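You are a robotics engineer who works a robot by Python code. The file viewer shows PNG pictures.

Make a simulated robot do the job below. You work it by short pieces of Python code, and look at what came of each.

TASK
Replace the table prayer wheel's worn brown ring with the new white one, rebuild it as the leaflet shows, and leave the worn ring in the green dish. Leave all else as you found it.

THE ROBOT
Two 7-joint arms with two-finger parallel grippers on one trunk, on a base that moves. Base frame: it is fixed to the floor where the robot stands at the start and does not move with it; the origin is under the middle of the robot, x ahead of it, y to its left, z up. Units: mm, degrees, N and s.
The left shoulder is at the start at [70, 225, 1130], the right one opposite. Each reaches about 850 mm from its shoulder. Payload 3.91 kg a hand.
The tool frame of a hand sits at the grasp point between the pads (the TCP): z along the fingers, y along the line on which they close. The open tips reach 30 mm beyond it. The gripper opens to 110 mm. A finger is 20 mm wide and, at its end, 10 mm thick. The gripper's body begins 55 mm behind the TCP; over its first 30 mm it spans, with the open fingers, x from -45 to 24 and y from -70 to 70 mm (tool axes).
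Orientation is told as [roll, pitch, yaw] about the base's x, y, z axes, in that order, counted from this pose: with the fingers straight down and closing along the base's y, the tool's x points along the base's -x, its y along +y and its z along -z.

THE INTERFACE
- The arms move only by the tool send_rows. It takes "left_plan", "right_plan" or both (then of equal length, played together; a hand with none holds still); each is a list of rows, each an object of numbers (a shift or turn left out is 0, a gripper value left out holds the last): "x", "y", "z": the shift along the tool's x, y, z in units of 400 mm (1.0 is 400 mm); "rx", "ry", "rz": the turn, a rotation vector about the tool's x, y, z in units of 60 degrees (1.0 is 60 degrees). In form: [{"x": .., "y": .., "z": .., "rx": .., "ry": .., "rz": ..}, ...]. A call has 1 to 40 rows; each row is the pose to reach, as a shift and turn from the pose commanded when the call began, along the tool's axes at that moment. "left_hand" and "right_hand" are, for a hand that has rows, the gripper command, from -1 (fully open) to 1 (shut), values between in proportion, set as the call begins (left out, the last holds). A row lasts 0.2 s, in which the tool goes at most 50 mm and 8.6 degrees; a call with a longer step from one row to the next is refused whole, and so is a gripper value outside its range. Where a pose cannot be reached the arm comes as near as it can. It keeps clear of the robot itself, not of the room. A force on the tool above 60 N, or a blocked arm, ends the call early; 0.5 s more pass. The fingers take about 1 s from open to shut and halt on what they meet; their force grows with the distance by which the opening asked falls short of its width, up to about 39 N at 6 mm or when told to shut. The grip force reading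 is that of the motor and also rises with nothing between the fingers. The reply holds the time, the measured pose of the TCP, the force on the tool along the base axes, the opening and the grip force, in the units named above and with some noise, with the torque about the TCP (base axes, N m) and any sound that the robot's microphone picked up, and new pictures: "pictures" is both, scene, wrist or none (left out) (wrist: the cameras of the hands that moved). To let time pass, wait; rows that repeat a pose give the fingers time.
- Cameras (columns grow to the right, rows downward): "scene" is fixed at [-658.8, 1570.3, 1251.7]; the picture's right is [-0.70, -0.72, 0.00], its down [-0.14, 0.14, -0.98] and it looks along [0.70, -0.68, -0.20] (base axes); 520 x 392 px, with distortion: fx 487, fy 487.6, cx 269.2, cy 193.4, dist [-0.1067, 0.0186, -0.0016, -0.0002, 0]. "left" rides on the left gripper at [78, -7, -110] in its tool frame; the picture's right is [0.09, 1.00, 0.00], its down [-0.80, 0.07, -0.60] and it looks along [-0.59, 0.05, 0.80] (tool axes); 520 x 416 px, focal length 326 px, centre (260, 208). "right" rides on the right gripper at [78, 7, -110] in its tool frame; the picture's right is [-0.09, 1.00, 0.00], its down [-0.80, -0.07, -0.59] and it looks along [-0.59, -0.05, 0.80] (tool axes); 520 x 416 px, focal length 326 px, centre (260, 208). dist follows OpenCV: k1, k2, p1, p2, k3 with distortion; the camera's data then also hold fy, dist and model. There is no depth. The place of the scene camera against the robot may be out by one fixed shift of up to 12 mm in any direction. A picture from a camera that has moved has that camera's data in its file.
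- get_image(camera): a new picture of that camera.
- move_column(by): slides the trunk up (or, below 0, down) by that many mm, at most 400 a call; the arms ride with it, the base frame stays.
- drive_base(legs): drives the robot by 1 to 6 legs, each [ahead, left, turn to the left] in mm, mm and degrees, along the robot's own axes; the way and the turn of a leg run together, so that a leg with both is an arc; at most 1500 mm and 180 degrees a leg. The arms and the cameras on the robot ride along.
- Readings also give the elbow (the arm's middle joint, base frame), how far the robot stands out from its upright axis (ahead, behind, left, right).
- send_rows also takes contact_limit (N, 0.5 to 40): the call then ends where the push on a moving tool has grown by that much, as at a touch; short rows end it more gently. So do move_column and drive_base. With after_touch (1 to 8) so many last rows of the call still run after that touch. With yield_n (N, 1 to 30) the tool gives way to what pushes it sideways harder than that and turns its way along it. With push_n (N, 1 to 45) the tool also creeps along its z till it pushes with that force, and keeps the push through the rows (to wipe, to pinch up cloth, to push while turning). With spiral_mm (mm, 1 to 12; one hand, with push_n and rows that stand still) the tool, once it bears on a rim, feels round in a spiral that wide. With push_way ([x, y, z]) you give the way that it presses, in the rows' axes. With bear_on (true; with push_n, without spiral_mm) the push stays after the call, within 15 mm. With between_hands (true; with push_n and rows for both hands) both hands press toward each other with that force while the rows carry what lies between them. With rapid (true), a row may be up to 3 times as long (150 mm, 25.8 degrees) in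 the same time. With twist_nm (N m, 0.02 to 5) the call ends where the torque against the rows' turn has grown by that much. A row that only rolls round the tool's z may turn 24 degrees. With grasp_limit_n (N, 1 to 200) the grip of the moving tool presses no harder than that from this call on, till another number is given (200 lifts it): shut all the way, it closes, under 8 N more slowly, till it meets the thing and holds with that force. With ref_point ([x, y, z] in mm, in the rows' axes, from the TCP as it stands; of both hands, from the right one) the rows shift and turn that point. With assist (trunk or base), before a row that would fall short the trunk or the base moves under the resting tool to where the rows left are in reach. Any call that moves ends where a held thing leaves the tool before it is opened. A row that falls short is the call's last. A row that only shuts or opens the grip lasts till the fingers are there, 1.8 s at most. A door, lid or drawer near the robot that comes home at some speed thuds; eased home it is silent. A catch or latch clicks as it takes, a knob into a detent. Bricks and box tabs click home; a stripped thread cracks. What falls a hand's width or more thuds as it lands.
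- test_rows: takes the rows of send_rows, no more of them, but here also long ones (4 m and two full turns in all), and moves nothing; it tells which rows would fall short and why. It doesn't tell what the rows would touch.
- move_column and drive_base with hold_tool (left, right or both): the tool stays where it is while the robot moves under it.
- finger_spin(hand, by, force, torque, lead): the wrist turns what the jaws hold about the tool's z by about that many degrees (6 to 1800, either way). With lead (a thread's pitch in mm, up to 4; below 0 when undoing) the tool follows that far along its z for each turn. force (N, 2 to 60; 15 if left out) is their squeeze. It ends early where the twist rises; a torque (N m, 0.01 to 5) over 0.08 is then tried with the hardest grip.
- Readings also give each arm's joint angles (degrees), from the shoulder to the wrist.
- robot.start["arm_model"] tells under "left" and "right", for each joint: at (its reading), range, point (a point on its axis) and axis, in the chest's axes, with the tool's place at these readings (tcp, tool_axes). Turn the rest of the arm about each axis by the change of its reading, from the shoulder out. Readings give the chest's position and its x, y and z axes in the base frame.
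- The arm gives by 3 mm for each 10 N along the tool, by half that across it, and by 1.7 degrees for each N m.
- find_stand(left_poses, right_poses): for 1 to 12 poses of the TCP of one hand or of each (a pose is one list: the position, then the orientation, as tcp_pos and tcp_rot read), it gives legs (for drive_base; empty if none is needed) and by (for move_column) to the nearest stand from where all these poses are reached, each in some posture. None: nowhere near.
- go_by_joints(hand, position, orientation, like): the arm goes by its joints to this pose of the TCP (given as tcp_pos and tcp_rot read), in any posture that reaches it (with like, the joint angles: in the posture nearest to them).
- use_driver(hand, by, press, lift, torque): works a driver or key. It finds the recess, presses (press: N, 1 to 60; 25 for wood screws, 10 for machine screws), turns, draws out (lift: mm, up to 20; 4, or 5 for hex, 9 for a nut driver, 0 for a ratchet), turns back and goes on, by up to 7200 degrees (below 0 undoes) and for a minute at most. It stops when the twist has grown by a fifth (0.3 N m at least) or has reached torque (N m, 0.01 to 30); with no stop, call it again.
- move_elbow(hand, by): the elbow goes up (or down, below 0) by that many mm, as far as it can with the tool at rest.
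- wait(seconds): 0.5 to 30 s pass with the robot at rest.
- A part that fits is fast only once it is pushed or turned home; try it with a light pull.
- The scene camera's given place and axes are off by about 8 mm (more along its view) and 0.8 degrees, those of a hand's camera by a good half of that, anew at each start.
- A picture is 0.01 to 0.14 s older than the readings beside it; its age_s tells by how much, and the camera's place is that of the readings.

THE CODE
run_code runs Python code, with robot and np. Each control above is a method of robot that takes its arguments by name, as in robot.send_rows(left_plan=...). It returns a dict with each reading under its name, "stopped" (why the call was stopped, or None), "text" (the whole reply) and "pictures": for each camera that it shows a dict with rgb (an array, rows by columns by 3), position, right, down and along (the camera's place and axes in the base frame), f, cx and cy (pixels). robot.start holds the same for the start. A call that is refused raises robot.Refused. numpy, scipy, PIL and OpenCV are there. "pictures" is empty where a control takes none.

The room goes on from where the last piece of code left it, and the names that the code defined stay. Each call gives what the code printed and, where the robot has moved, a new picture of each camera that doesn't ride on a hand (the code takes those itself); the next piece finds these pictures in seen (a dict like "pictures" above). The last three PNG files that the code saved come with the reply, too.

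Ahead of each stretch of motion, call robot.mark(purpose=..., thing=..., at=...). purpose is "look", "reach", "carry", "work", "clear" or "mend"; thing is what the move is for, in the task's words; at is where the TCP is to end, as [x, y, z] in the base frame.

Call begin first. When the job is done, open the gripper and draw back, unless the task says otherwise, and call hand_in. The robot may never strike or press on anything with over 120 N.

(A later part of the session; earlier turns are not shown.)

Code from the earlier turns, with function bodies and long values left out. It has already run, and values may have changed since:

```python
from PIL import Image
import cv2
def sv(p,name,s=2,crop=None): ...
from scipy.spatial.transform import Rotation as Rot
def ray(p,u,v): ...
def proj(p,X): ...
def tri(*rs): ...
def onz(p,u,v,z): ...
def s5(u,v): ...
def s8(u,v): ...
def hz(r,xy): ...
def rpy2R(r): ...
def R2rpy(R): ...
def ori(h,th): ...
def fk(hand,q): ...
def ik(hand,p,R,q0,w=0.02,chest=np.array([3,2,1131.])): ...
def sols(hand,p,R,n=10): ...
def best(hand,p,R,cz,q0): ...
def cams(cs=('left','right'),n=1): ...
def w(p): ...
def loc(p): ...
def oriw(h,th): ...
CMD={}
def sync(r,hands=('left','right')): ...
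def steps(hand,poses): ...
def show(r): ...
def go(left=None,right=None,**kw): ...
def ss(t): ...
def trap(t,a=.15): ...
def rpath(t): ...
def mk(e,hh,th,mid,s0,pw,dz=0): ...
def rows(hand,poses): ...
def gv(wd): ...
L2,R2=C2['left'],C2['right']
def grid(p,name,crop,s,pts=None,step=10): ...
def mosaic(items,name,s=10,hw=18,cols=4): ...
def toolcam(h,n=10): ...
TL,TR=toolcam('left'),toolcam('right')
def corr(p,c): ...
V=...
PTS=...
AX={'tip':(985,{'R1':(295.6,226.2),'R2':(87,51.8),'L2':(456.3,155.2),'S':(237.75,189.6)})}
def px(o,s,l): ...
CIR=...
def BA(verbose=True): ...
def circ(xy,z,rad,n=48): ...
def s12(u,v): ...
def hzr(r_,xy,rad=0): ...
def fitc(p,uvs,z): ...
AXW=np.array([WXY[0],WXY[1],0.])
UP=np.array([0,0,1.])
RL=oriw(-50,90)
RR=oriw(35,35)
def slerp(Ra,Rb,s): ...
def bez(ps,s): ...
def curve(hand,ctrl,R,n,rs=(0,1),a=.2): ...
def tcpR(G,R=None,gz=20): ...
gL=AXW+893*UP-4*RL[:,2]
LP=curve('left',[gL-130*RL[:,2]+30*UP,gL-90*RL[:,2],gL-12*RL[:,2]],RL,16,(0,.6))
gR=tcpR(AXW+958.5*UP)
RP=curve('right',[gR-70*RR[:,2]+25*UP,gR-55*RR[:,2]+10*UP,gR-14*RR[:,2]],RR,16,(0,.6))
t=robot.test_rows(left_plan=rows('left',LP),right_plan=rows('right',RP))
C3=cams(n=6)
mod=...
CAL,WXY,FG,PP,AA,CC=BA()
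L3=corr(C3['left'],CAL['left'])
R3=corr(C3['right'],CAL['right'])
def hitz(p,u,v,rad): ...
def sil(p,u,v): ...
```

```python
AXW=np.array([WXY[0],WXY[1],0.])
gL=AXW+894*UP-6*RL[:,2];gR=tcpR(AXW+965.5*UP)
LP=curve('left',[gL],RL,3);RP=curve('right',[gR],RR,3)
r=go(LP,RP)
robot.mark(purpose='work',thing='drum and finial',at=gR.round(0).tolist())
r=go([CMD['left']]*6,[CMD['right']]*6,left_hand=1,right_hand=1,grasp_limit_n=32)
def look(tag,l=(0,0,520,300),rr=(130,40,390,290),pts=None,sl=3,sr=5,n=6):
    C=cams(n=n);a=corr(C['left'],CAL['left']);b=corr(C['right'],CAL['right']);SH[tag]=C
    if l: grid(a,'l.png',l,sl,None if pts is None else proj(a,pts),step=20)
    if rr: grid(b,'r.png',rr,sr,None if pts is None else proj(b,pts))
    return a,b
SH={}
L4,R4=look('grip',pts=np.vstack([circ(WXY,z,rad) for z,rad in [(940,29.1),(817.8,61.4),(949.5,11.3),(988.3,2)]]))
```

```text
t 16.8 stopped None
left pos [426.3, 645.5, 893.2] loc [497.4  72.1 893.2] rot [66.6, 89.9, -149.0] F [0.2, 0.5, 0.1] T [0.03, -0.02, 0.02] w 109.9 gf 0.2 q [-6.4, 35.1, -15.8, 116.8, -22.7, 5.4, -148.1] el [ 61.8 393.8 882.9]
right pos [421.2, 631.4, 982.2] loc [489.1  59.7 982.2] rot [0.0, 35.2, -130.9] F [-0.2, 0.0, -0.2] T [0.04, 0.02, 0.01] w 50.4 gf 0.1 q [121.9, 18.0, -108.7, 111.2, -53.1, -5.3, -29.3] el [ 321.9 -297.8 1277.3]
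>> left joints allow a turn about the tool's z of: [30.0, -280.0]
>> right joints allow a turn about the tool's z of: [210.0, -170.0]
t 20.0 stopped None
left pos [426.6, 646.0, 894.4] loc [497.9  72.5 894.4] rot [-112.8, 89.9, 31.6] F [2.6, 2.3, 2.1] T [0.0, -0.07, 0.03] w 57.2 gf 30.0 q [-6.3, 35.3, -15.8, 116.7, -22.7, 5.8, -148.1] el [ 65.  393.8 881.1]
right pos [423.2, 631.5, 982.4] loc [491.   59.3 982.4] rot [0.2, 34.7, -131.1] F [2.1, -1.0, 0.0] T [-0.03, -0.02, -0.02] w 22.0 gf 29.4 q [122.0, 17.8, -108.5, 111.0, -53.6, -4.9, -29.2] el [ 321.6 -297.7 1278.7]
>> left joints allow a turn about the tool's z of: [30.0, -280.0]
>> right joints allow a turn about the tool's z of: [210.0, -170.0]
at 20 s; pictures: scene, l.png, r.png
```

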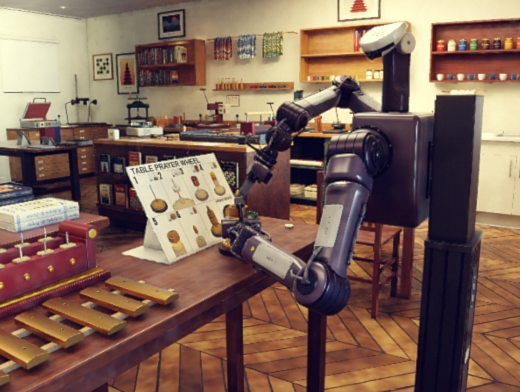

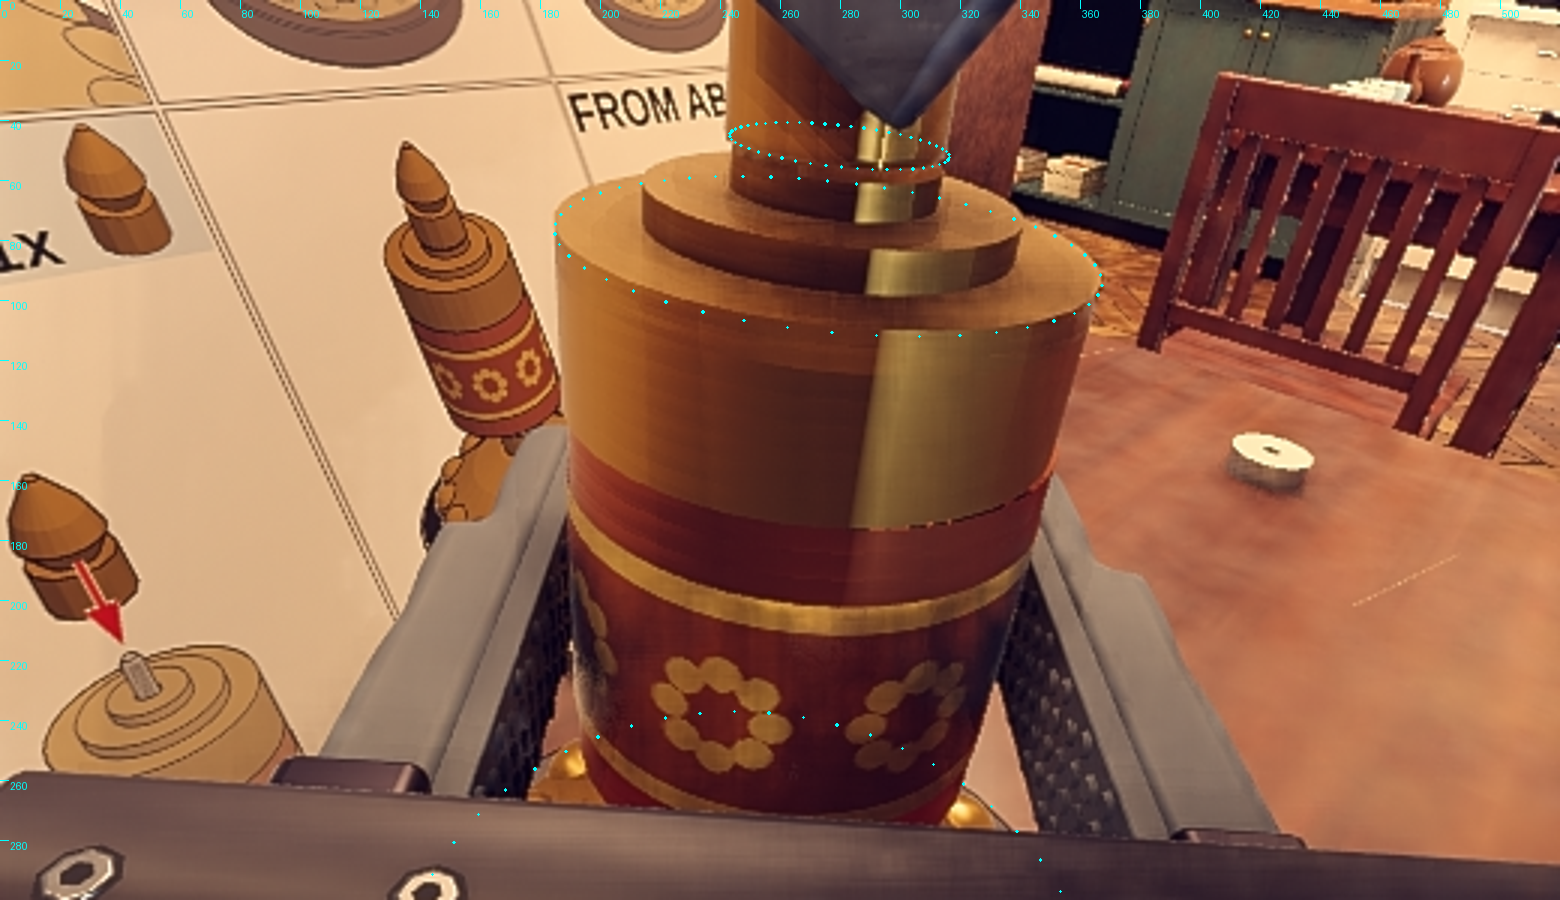

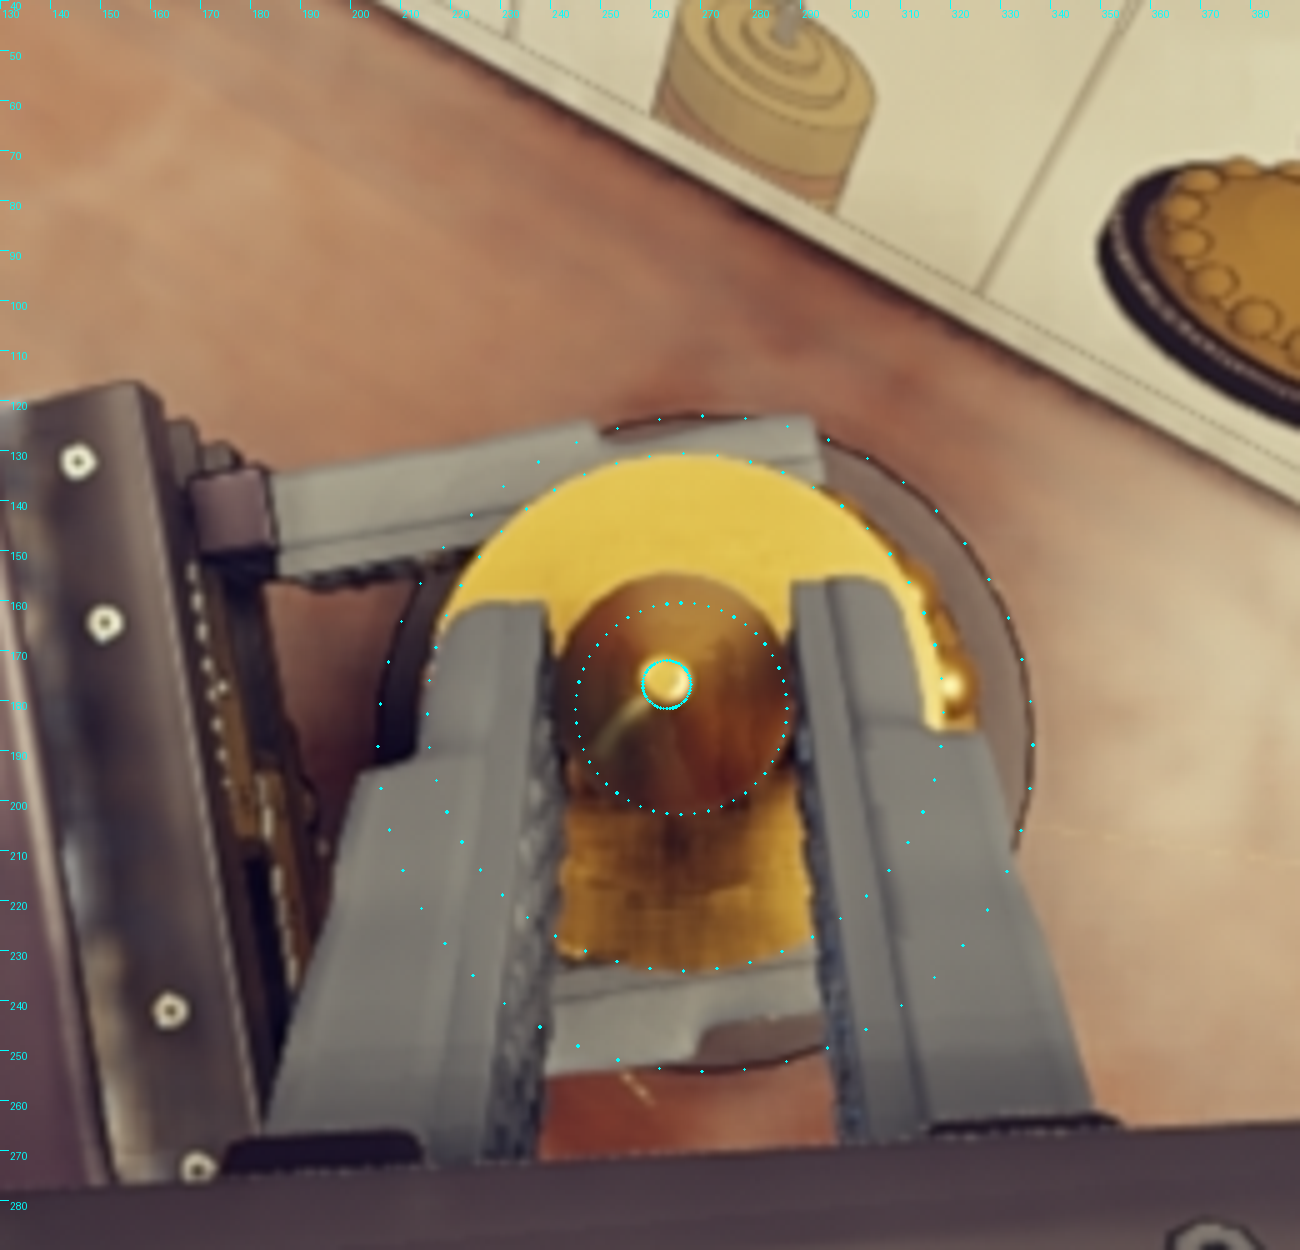

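```python
gL=gL+np.array([.4,.35,0]);gR=gR+np.array([.3,-.2,0])
robot.mark(purpose='work',thing='finial',at=(gR+28*UP).round(0).tolist())
zs=[1.5,3.5,6,9,13,18,23,28]
r=go([(gL,RL)]*len(zs),[(gR+z*UP,RR) for z in zs],contact_limit=22)
L5,R5=look('pull',pts=np.vstack([circ(WXY,z,rad) for z,rad in [(940,29.1),(817.8,61.4)]]))
```

```text
t 22.3 stopped stopped in row 8 (right hand): the held thing left the tool; the commanded pose is now the measured one
left pos [426.5, 646.1, 894.4] loc [497.8  72.6 894.4] rot [-51.7, 89.8, 92.4] F [4.3, 2.9, -0.4] T [0.02, -0.02, 0.0] w 57.2 gf 29.8 q [-6.0, 35.4, -15.8, 116.3, -23.0, 5.9, -147.9] el [ 66.4 395.3 882.8]
right pos [422.3, 633.1, 1016.4] loc [ 490.5   61.  1016.4] rot [0.2, 35.7, -131.2] F [-2.0, -5.0, 7.2] T [-0.09, -0.02, -0.06] w 0.1 gf 1.5 q [124.7, 18.4, -105.8, 110.3, -55.8, -1.8, -28.8] el [ 314.2 -300.5 1292.6]
>> left joints allow a turn about the tool's z of: [30.0, -280.0]
>> right joints allow a turn about the tool's z of: [210.0, -170.0]
>> stopped in row 8 (right hand): the held thing left the tool; the commanded pose is now the measured one
at 22 s; pictures: scene, l.png, r.png
```

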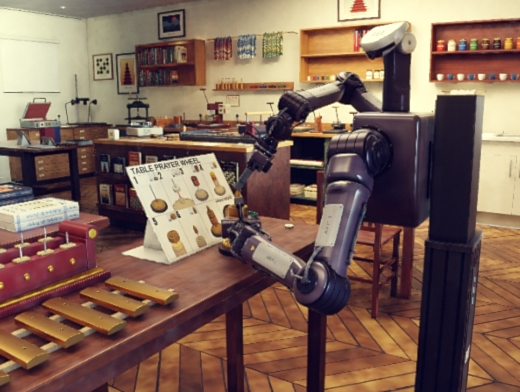

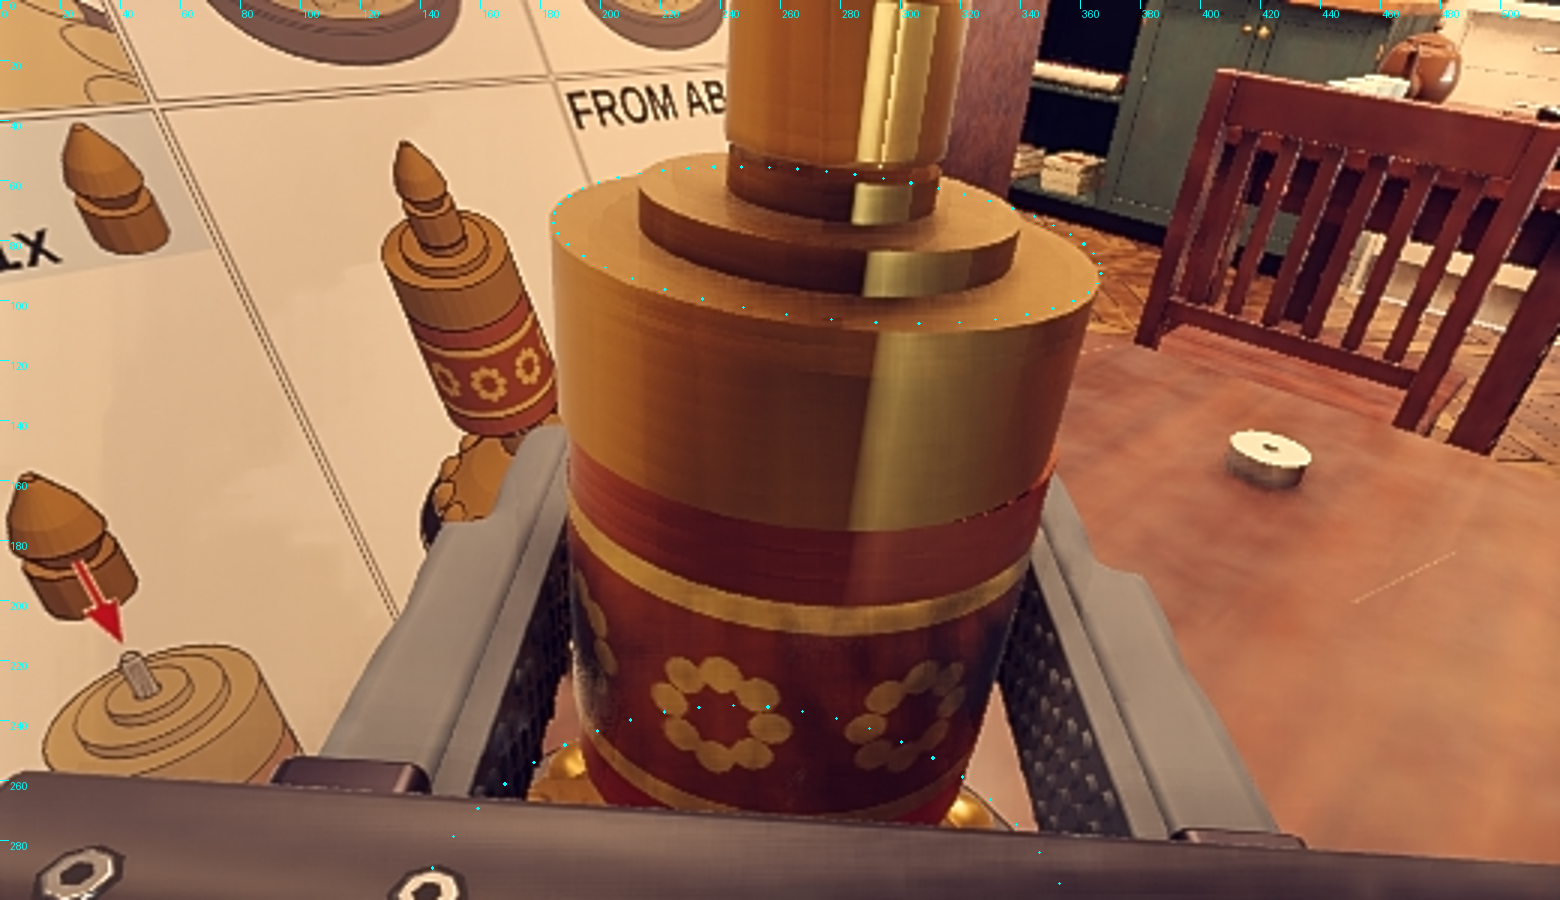

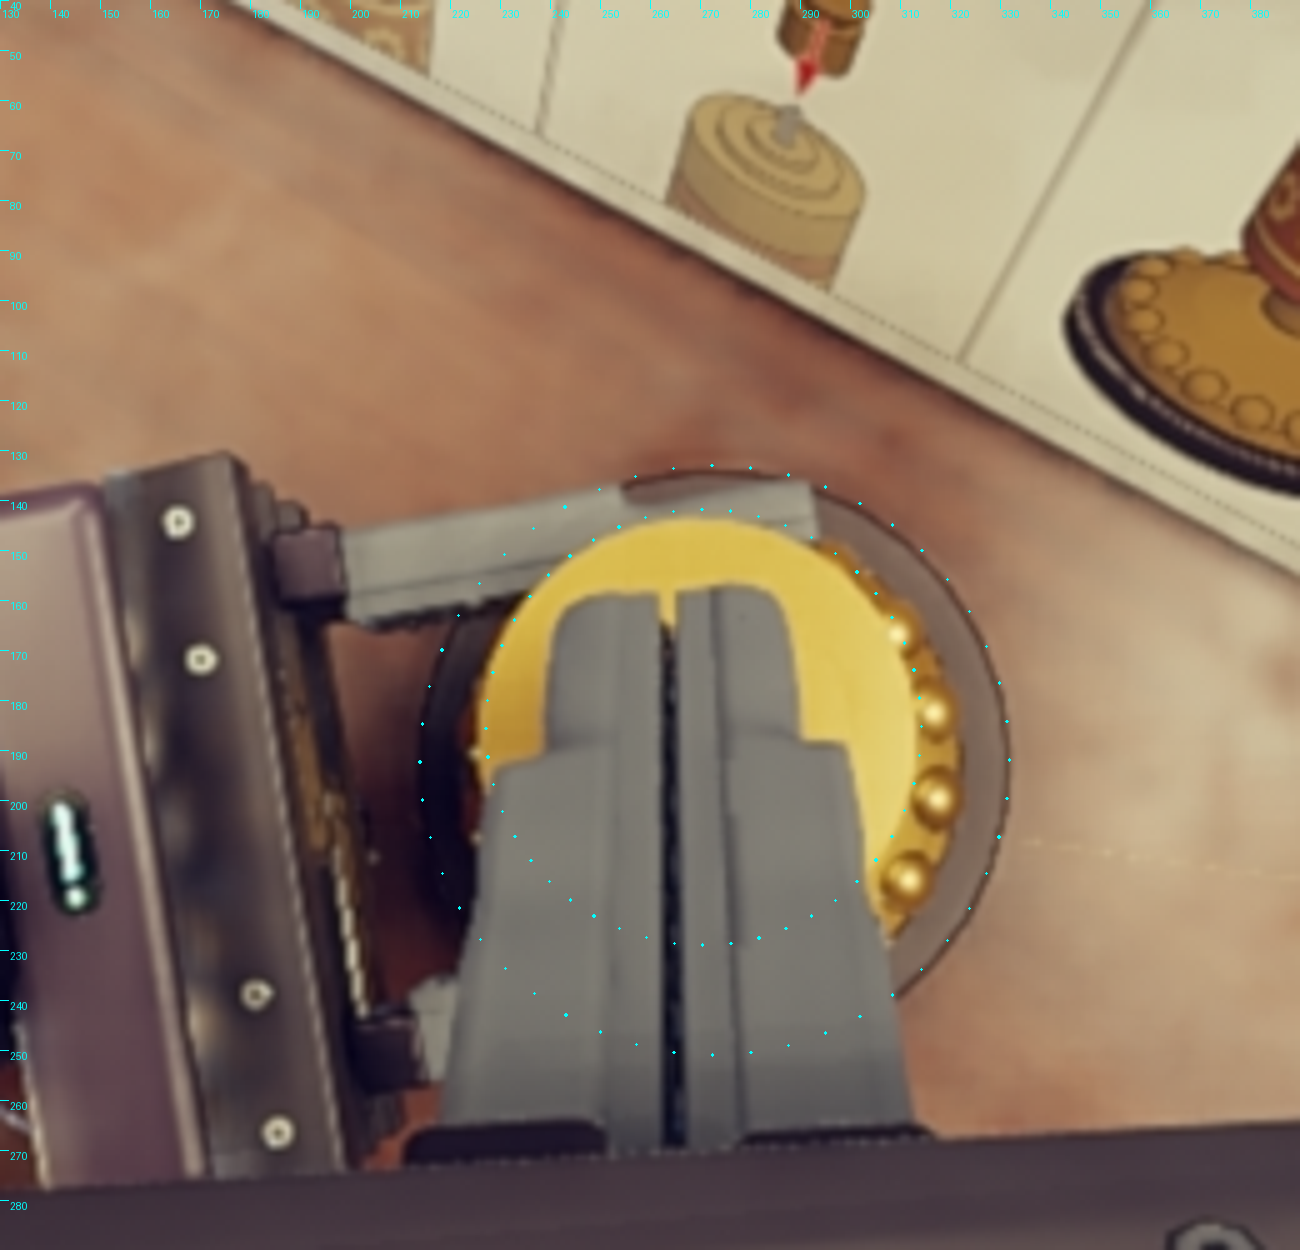

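```python
a,b=look('x',l=None,rr=None,n=12)
grid(a,'a.png',(0,150,110,265),10);grid(L2,'b.png',(115,35,150,70),24);grid(corr(C3['left'],CAL['left']),'c.png',(0,130,80,220),10)
print(r['text'])
```

```text
clock: 22.3
left_tcp_pos: [426.5, 646.1, 894.4]
left_tcp_rot: [-51.7, 89.8, 92.4]
left_contact_force: [4.3, 2.9, -0.4]
left_torque: [0.02, -0.02, 0.0]
left_gripper_width: 57.2
left_finger_force: 29.8
left_joint angles: [-6.0, 35.4, -15.8, 116.3, -23.0, 5.9, -147.9]
left_elbow: [-70.5, 854.0, 882.8]
right_tcp_pos: [422.3, 633.1, 1016.4]
right_tcp_rot: [0.2, 35.7, -131.2]
right_contact_force: [-2.0, -5.0, 7.2]
right_torque: [-0.09, -0.02, -0.06]
right_gripper_width: 0.1
right_finger_force: 1.5
right_joint angles: [124.7, 18.4, -105.8, 110.3, -55.8, -1.8, -28.8]
right_elbow: [339.3, 239.5, 1292.6]
left joints allow a turn about the tool's z of: [30.0, -280.0]
right joints allow a turn about the tool's z of: [210.0, -170.0]
trunk travel left (down, up): [-625.0, 315.0]
robot x, y, heading: [-38.6, 454.4, 14.0]
stands out: [546.0, 265.0, 472.0, 366.0]
chest position: [-35.4, 456.3, 1129.5]
chest axes: [[0.9701, 0.2427, -0.0023], [-0.2427, 0.9701, 0.0], [0.0023, 0.0005, 1.0]]
stopped in row 8 (right hand): the held thing left the tool; the commanded pose is now the measured one
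at 22 s; pictures: a.png, b.png, c.png
```

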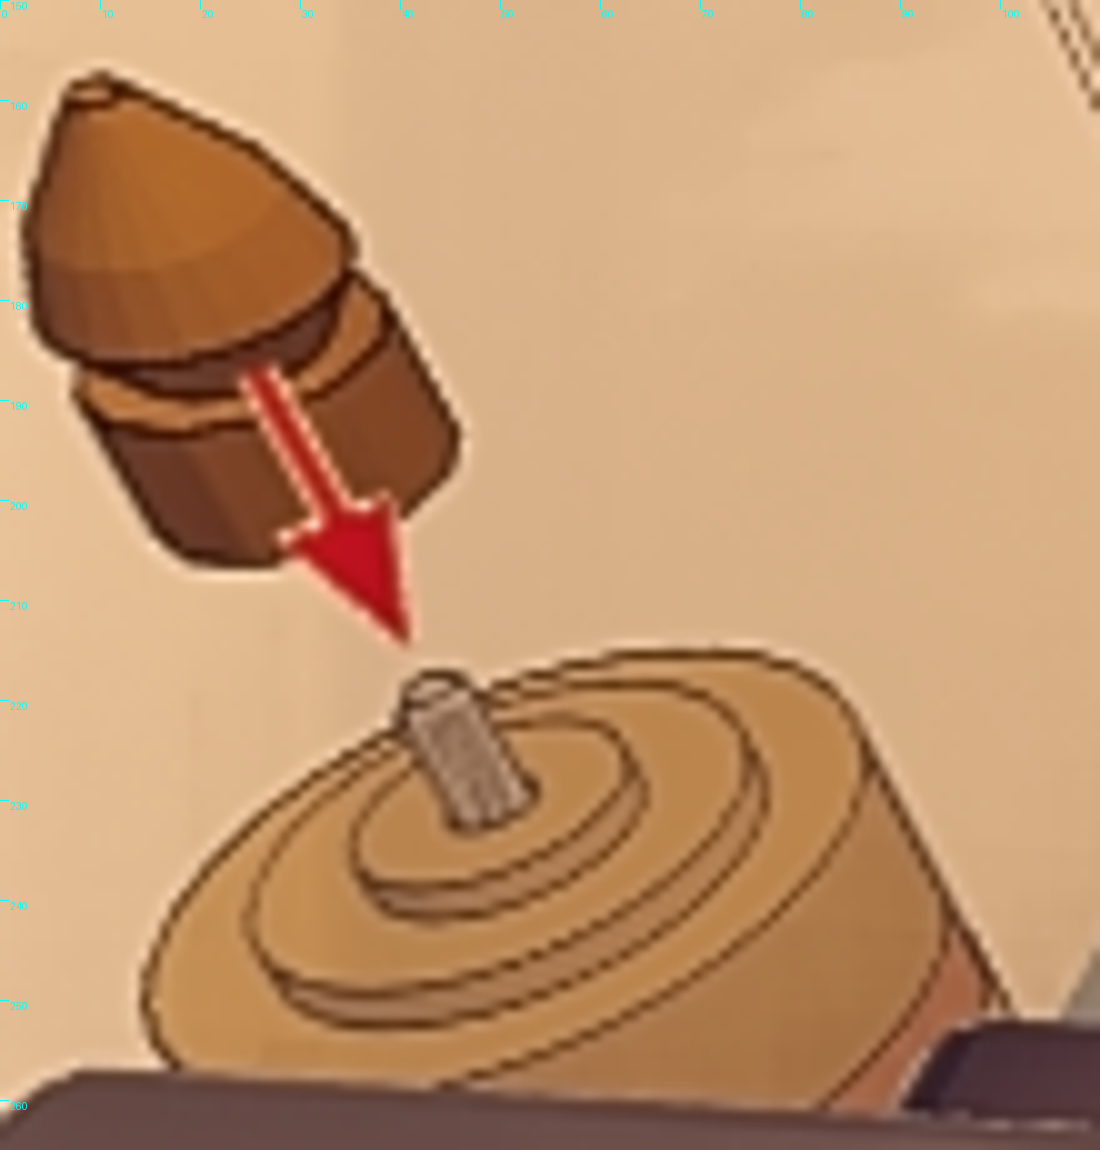

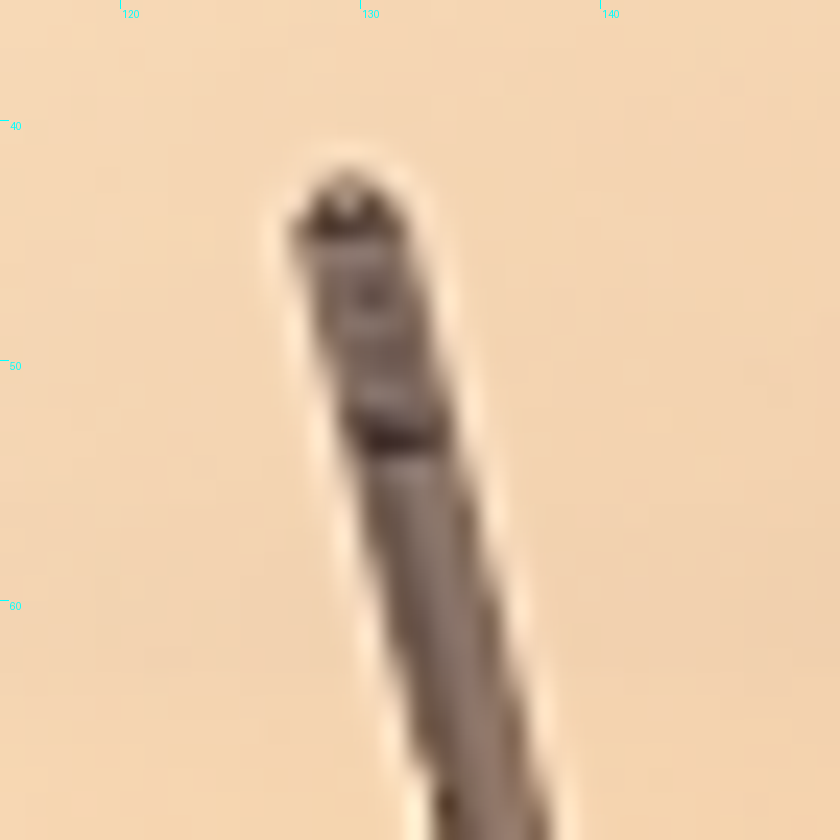

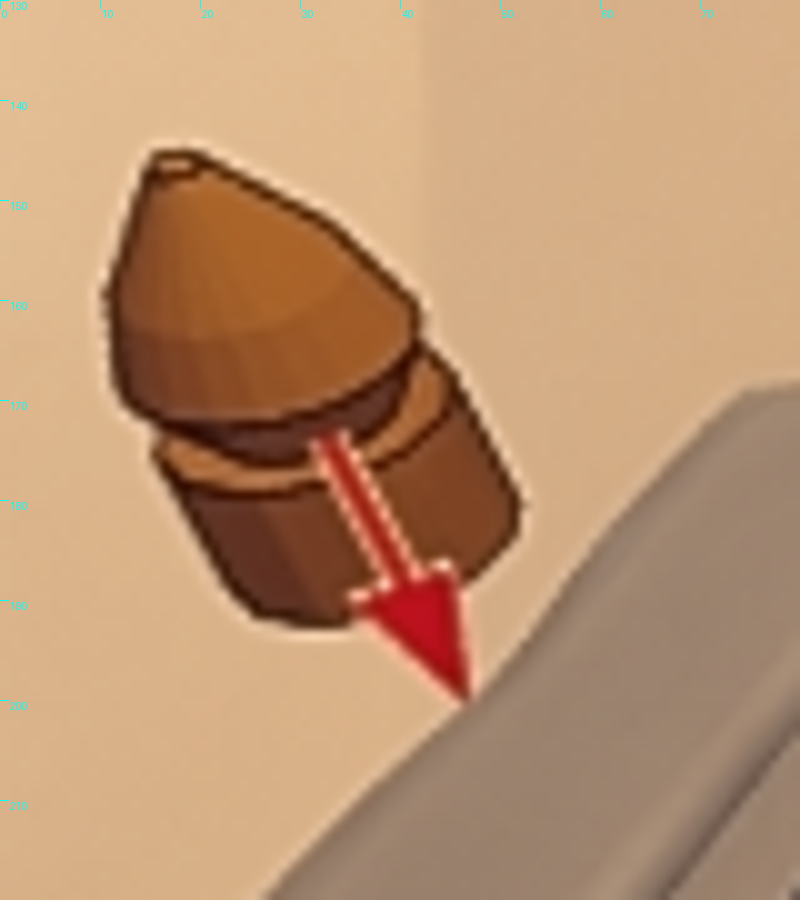

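```python
RV=oriw(35,0)
gV=AXW+981*UP+np.array([.2,-.1,0])
CMD['left']=(gL,RL)
p0,Ra=CMD['right']
n=9
RP=[]
G0=p0+20*Ra[:,2];G1=gV+20*RV[:,2]
for i in range(n):
    t=(i+1)/n;Rm=slerp(Ra,RV,trap(min(1,t*1.3),.25))
    G=G0+(G1-G0)*ss((t-.35)/.65)+3*UP*np.sin(np.pi*min(1,t*2))
    RP.append((G-20*Rm[:,2],Rm))
print(steps('right',RP),robot.test_rows(right_plan=rows('right',RP))['text'])
robot.mark(purpose='mend',thing='finial',at=gV.round(0).tolist())
r=go(None,RP,right_hand=gv(42))
L6,R6=look('top',pts=np.vstack([circ(WXY,z,rad) for z,rad in [(940,29.1),(817.8,61.4),(949.5,11.3),(988.3,2)]]))
```

```text
(np.float64(9.780172440188146), np.float64(6.875995622439855)) every row is in reach
t 24.6 stopped None
left pos [426.0, 647.3, 893.3] loc [497.6  73.9 893.3] rot [38.1, 90.0, -177.9] F [0.0, 0.0, 0.1] T [0.01, 0.0, 0.03] w 57.2 gf 30.4 q [-6.0, 35.4, -15.8, 116.6, -23.0, 5.7, -147.8] el [ 65.6 393.  880.9]
right pos [432.5, 644.3, 976.6] loc [503.2  69.4 976.6] rot [-0.4, -0.5, -130.7] F [-0.1, -0.4, -0.1] T [-0.03, 0.0, 0.0] w 42.0 gf 0.2 q [124.2, -7.5, -118.2, 72.6, -68.9, 42.4, -46.0] el [ 317.2 -170.1 1286. ]
>> right joints allow a turn about the tool's z of: [220.0, -110.0]
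at 25 s; pictures: scene, l.png, r.png
```

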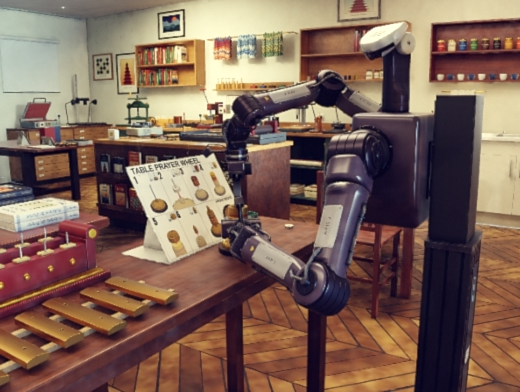

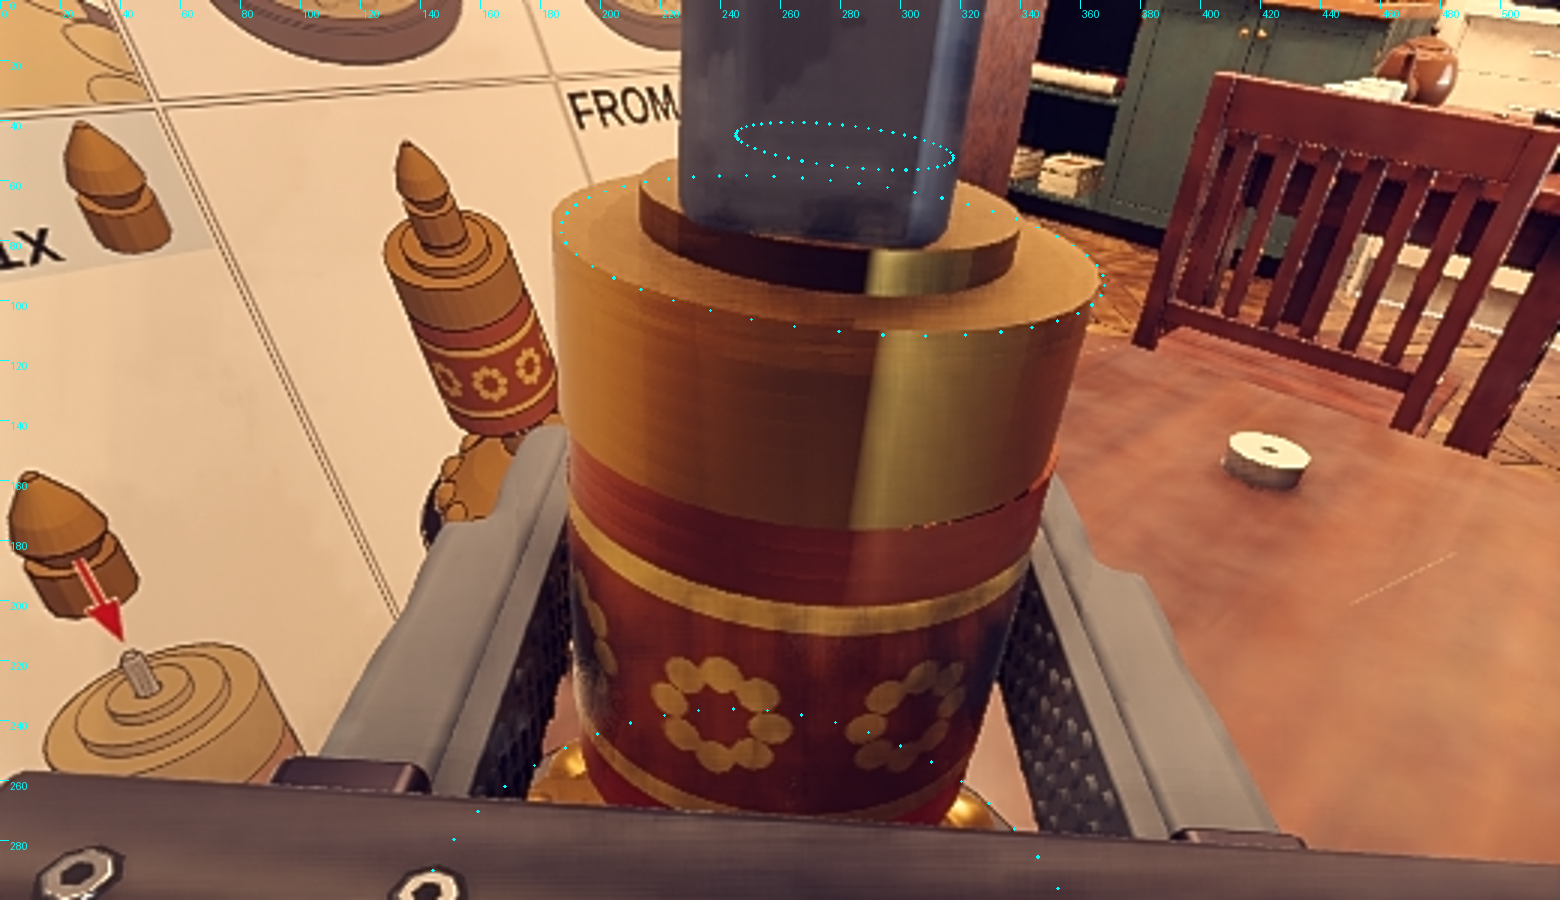

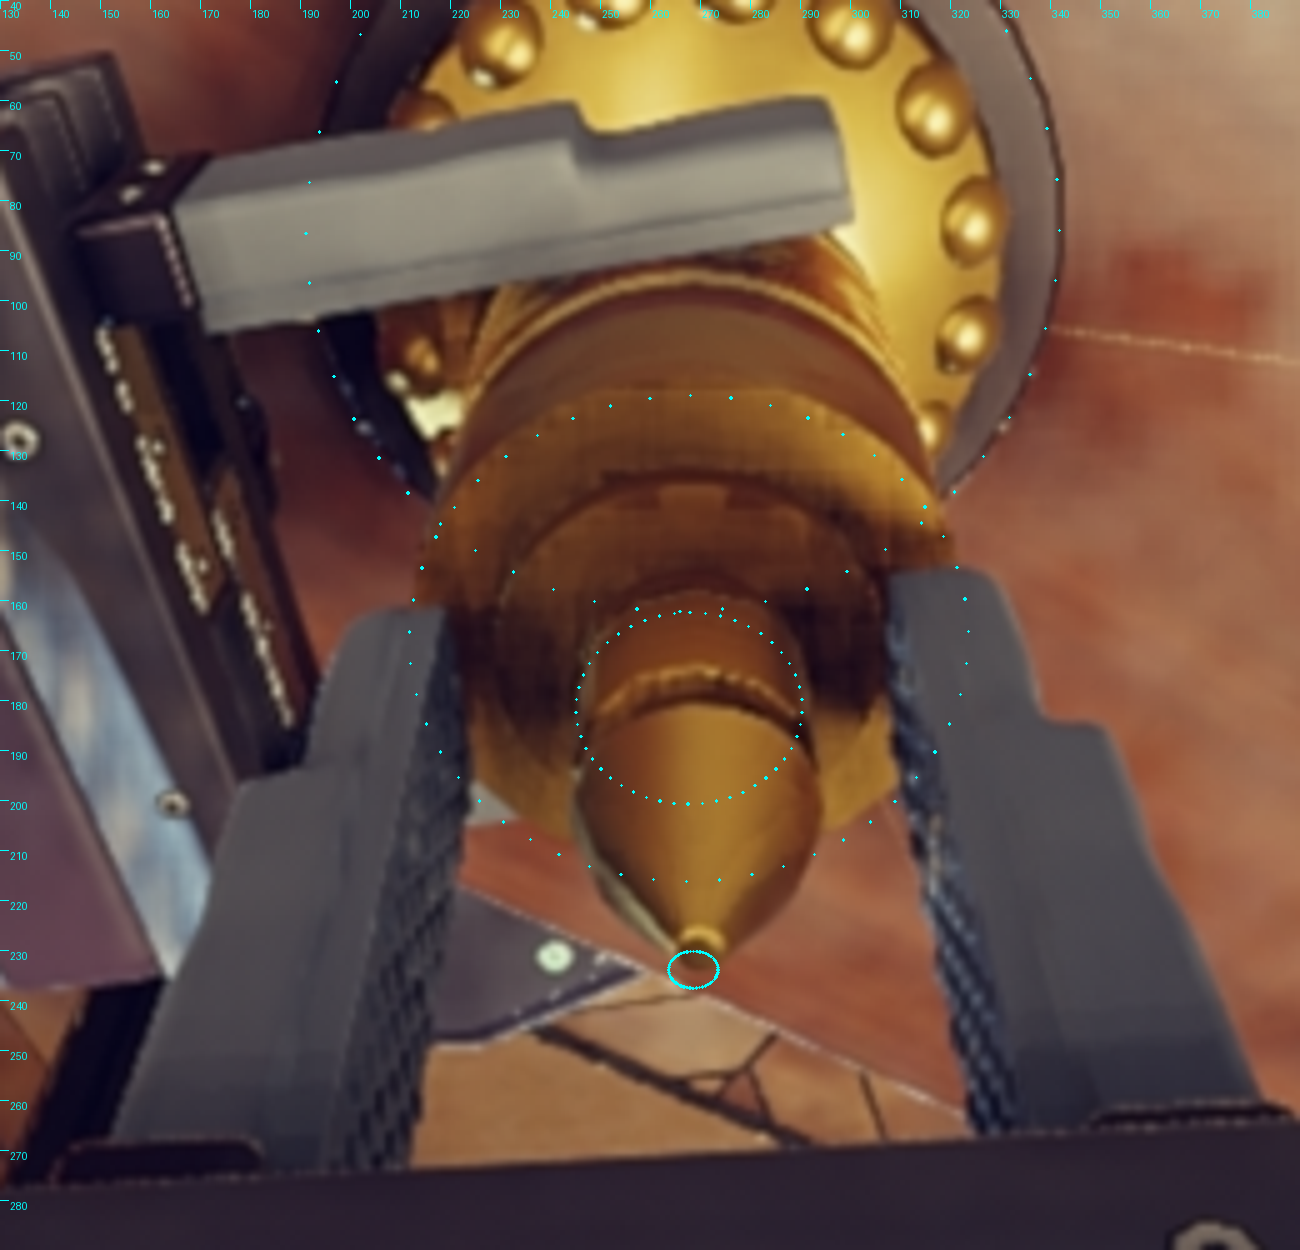

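```python
def meas(h,n=12):
    T=TL if h=='left' else TR
    Mt=np.stack([T['right'],T['down'],T['along']],1)
    ps=[robot.get_image(camera=h)['pictures'][h] for i in range(n)]
    pos=np.array([p['position'] for p in ps]);M=np.mean([np.stack([p['right'],p['down'],p['along']],1) for p in ps],0)
    R=Rot.from_matrix(M@np.linalg.inv(Mt)).as_matrix()
    return pos.mean(0)-R@T['position'],R,pos.std(0)
# nominal mount axes
for T,sg in((TL,1),(TR,-1)):
    al=np.array([-.592,sg*.052,.8042]);al/=np.linalg.norm(al);rt=np.array([sg*.0875,1,0]);rt[0]=-al[1]/al[0];rt/=np.linalg.norm(rt)
    print(al,rt,np.cross(al,rt))
    T['along'],T['right'],T['down']=al,rt,np.cross(al,rt)
for h in('left','right'):
    p,R,sd=meas(h);print(h,p.round(2),R2rpy(R).round(2),sd.round(2),'cmd',CMD[h][0].round(2),Rot.from_matrix(R@CMD[h][1].T).as_rotvec(degrees=True).round(2))
print(robot.get_image(camera='right')['text'])
```

```text
[-0.59202793  0.05200245  0.80423794] [0.08750093 0.99616444 0.        ] [-0.80115324  0.07037157 -0.59430744]
[-0.59202793 -0.05200245  0.80423794] [-0.08750093  0.99616444  0.        ] [-0.80115324 -0.07037157 -0.59430744]
left [426.9  646.99 893.79] [  69.38   89.81 -146.58] [0. 0. 0.] cmd [426.93 646.95 894.  ] [-0.11  0.16 -0.07]
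right [431.76 645.13 975.01] [  -0.39   -0.55 -130.61] [0. 0. 0.] cmd [431.59 642.98 981.  ] [-0.17  0.65  0.29]
taken
at 25 s; pictures: none, as the robot has not moved
```

```python
def resync(h):
    p,R,_=meas(h,1);CMD[h]=(p,R);return p,R
V['R6']=(SH['top']['right'],'right');V['R4']=(SH['grip']['right'],'right')
AX['tip'][1]['R6']=(130+700/5,40+945/5);AX['tip'][1]['R4']=(130+667/5,40+683/5)
CIR['base'][2]['R6']=px((130,40),5,[(1063,200),(1040,340),(965,480),(1020,30),(420,475),(345,50)])
CAL,WXY,FG,PP,AA,CC=BA()
AXW=np.array([WXY[0],WXY[1],0.]);gV=AXW+980.5*UP
resync('right')
r=go(None,curve('right',[gV],RV,2))
print(meas('right',1)[0],gV)
r=go(None,[CMD['right']]*3,right_hand=1,grasp_limit_n=200)
print(meas('right',1)[0],gV)
```

```text
prior [-0.3  0.   2.3  0.9 -0.5  0.2 -0.8 -1.  -1.9  0.5 -0.1 -0.7 -0.1  0.1
 -0.   0.5  0.1  0.7 -0.4 -0.9  1.7]
f6R1 [0.2 1.3]
tipL2 [1.1 3.2]
tipS [0.2 1.3]
tipR3 [ 0.  -2.5]
tipR6 [-1.4  3.5]
lidL3 [ 0.8 -2.   0.7  0.2 -2.5 -0.5 -0.8 -0.9]
lidR3 [-0.8  0.   0.4  0.9  1.5  1.6  1.3  1.  -0.9 -1.1]
baseR6 [ 0.4 -0.2  0.5  1.1 -3.   0.5]
fg2 [0.5 1.4]
fg4 [-1.4  1.1]
fg9 [-1.4 -1. ]
fg10 [-0.9 -1.8]
{'left': array([-0.78,  0.02,  6.82,  0.41, -0.23,  0.09]), 'right': array([-2.47, -3.03, -5.62,  0.21, -0.03, -0.33]), 'scene': array([-1.11,  0.83, -0.16,  0.41,  0.09,  0.53])}
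axis [431.7 643.1] [0.2 0.2] [502.1  68.5   0. ] fing [ 9.6 29.4  1.2]
{'lfR': array([582.3, 463.1, 805.6]), 'lfL': array([468.7, 871.2, 802.3]), 'above': array([597.1, 529.1, 859.5]), 'ring': array([512.7, 335.4, 809.3]), 'f6': array([549.8, 725.3, 874.5]), 'f7': array([601.5, 634.3, 915.7]), 'corner': array([389.1, 200.9, 794.7])} {'tip': np.float64(986.9)} {'lid': array([939.5,  29. ]), 'base': array([816.2,  61.5])}
t 25.2 stopped None
left pos [426.0, 647.2, 893.3] loc [497.6  73.8 893.3] rot [20.4, 90.0, 164.5] F [0.2, 0.1, -0.9] T [0.03, 0.01, -0.01] w 57.2 gf 29.6 q [-6.0, 35.4, -15.8, 116.6, -23.0, 5.7, -147.8] el [ 65.6 393.  880.9]
right pos [431.4, 642.7, 981.6] loc [501.7  68.1 981.6] rot [0.0, -0.1, -130.5] F [-0.4, 0.6, 0.1] T [0.0, -0.03, 0.02] w 42.0 gf 0.1 q [125.0, -7.2, -117.9, 73.2, -69.3, 42.2, -45.9] el [ 317.  -170.6 1293.4]
>> right joints allow a turn about the tool's z of: [220.0, -120.0]
[431.22571615 643.13475246 981.70013848] [431.69647701 643.11855648 980.5       ]
t 26.4 stopped None
left pos [426.0, 647.2, 893.3] loc [497.6  73.8 893.3] rot [51.7, 89.9, -164.4] F [-0.7, -0.3, 0.8] T [0.02, 0.01, 0.02] w 57.2 gf 30.1 q [-6.0, 35.4, -15.8, 116.7, -23.0, 5.7, -147.7] el [ 65.6 393.  880.9]
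right pos [431.8, 642.4, 983.6] loc [502.   67.7 983.6] rot [0.2, 0.2, -131.0] F [2.0, 1.0, 3.3] T [-0.03, 0.02, -0.04] w 22.0 gf 38.9 q [125.0, -6.8, -117.6, 73.6, -69.3, 41.7, -45.3] el [ 316.9 -173.3 1290. ]
>> right joints allow a turn about the tool's z of: [220.0, -120.0]
[431.59316266 642.44728506 983.0125265 ] [431.69647701 643.11855648 980.5       ]
at 26 s; pictures: scene
```

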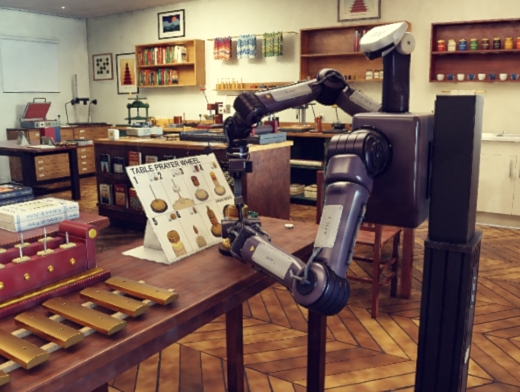

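```python
La,Ra_=look('pre_twist',l=None,rr=None)
def yawed(R,a): return Rot.from_euler('z',a,degrees=True).as_matrix()@R
robot.mark(purpose='work',thing='finial',at=gV.round(0).tolist())
angs=[0,4,9,14,19,24]
r=go([(gL-1.5*UP,RL)]*len(angs),[(gV+1*UP,yawed(RV,a)) for a in angs],twist_nm=0.4)
Lb,Rb=look('twist',l=None,rr=None)
def topview(p,z,rad=80,s=5):
    g=np.arange(-rad,rad,1/s);X,Y=np.meshgrid(g,g)
    Pw=np.stack([WXY[0]-Y.ravel(),WXY[1]-X.ravel(),np.full(X.size,z)],1)
    uv=proj(p,Pw).reshape(*X.shape,2).astype(np.float32)-.5
    return cv2.remap(np.clip(p['rgb'],0,255).astype(np.uint8),uv[...,0],uv[...,1],cv2.INTER_CUBIC)
Image.fromarray(np.hstack([topview(Ra_,822),topview(Rb,822)])).save('a.png')
Image.fromarray(np.hstack([np.array(grid(x,None,(140,0,400,290),3)) for x in(La,Lb)])).save('b.png')
```

```text
t 28.0 stopped None
left pos [426.0, 647.1, 893.2] loc [497.5  73.7 893.2] rot [-158.3, 90.0, -14.2] F [0.6, 1.8, 4.3] T [-0.01, 0.04, -0.03] w 57.2 gf 30.1 q [-6.0, 35.4, -15.9, 116.6, -22.9, 5.8, -147.9] el [ 63.7 395.8 879.9]
right pos [431.9, 642.3, 983.7] loc [502.1  67.6 983.7] rot [0.2, 0.1, -107.0] F [3.0, 0.5, 0.0] T [0.05, 0.02, -0.05] w 22.0 gf 39.0 q [127.9, -7.6, -121.4, 75.3, -63.6, 44.9, -65.9] el [ 311.  -164.1 1302.2]
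>> left joints allow a turn about the tool's z of: [30.0, -280.0]
>> right joints allow a turn about the tool's z of: [250.0, -100.0]
at 28 s; pictures: scene, a.png, b.png
```

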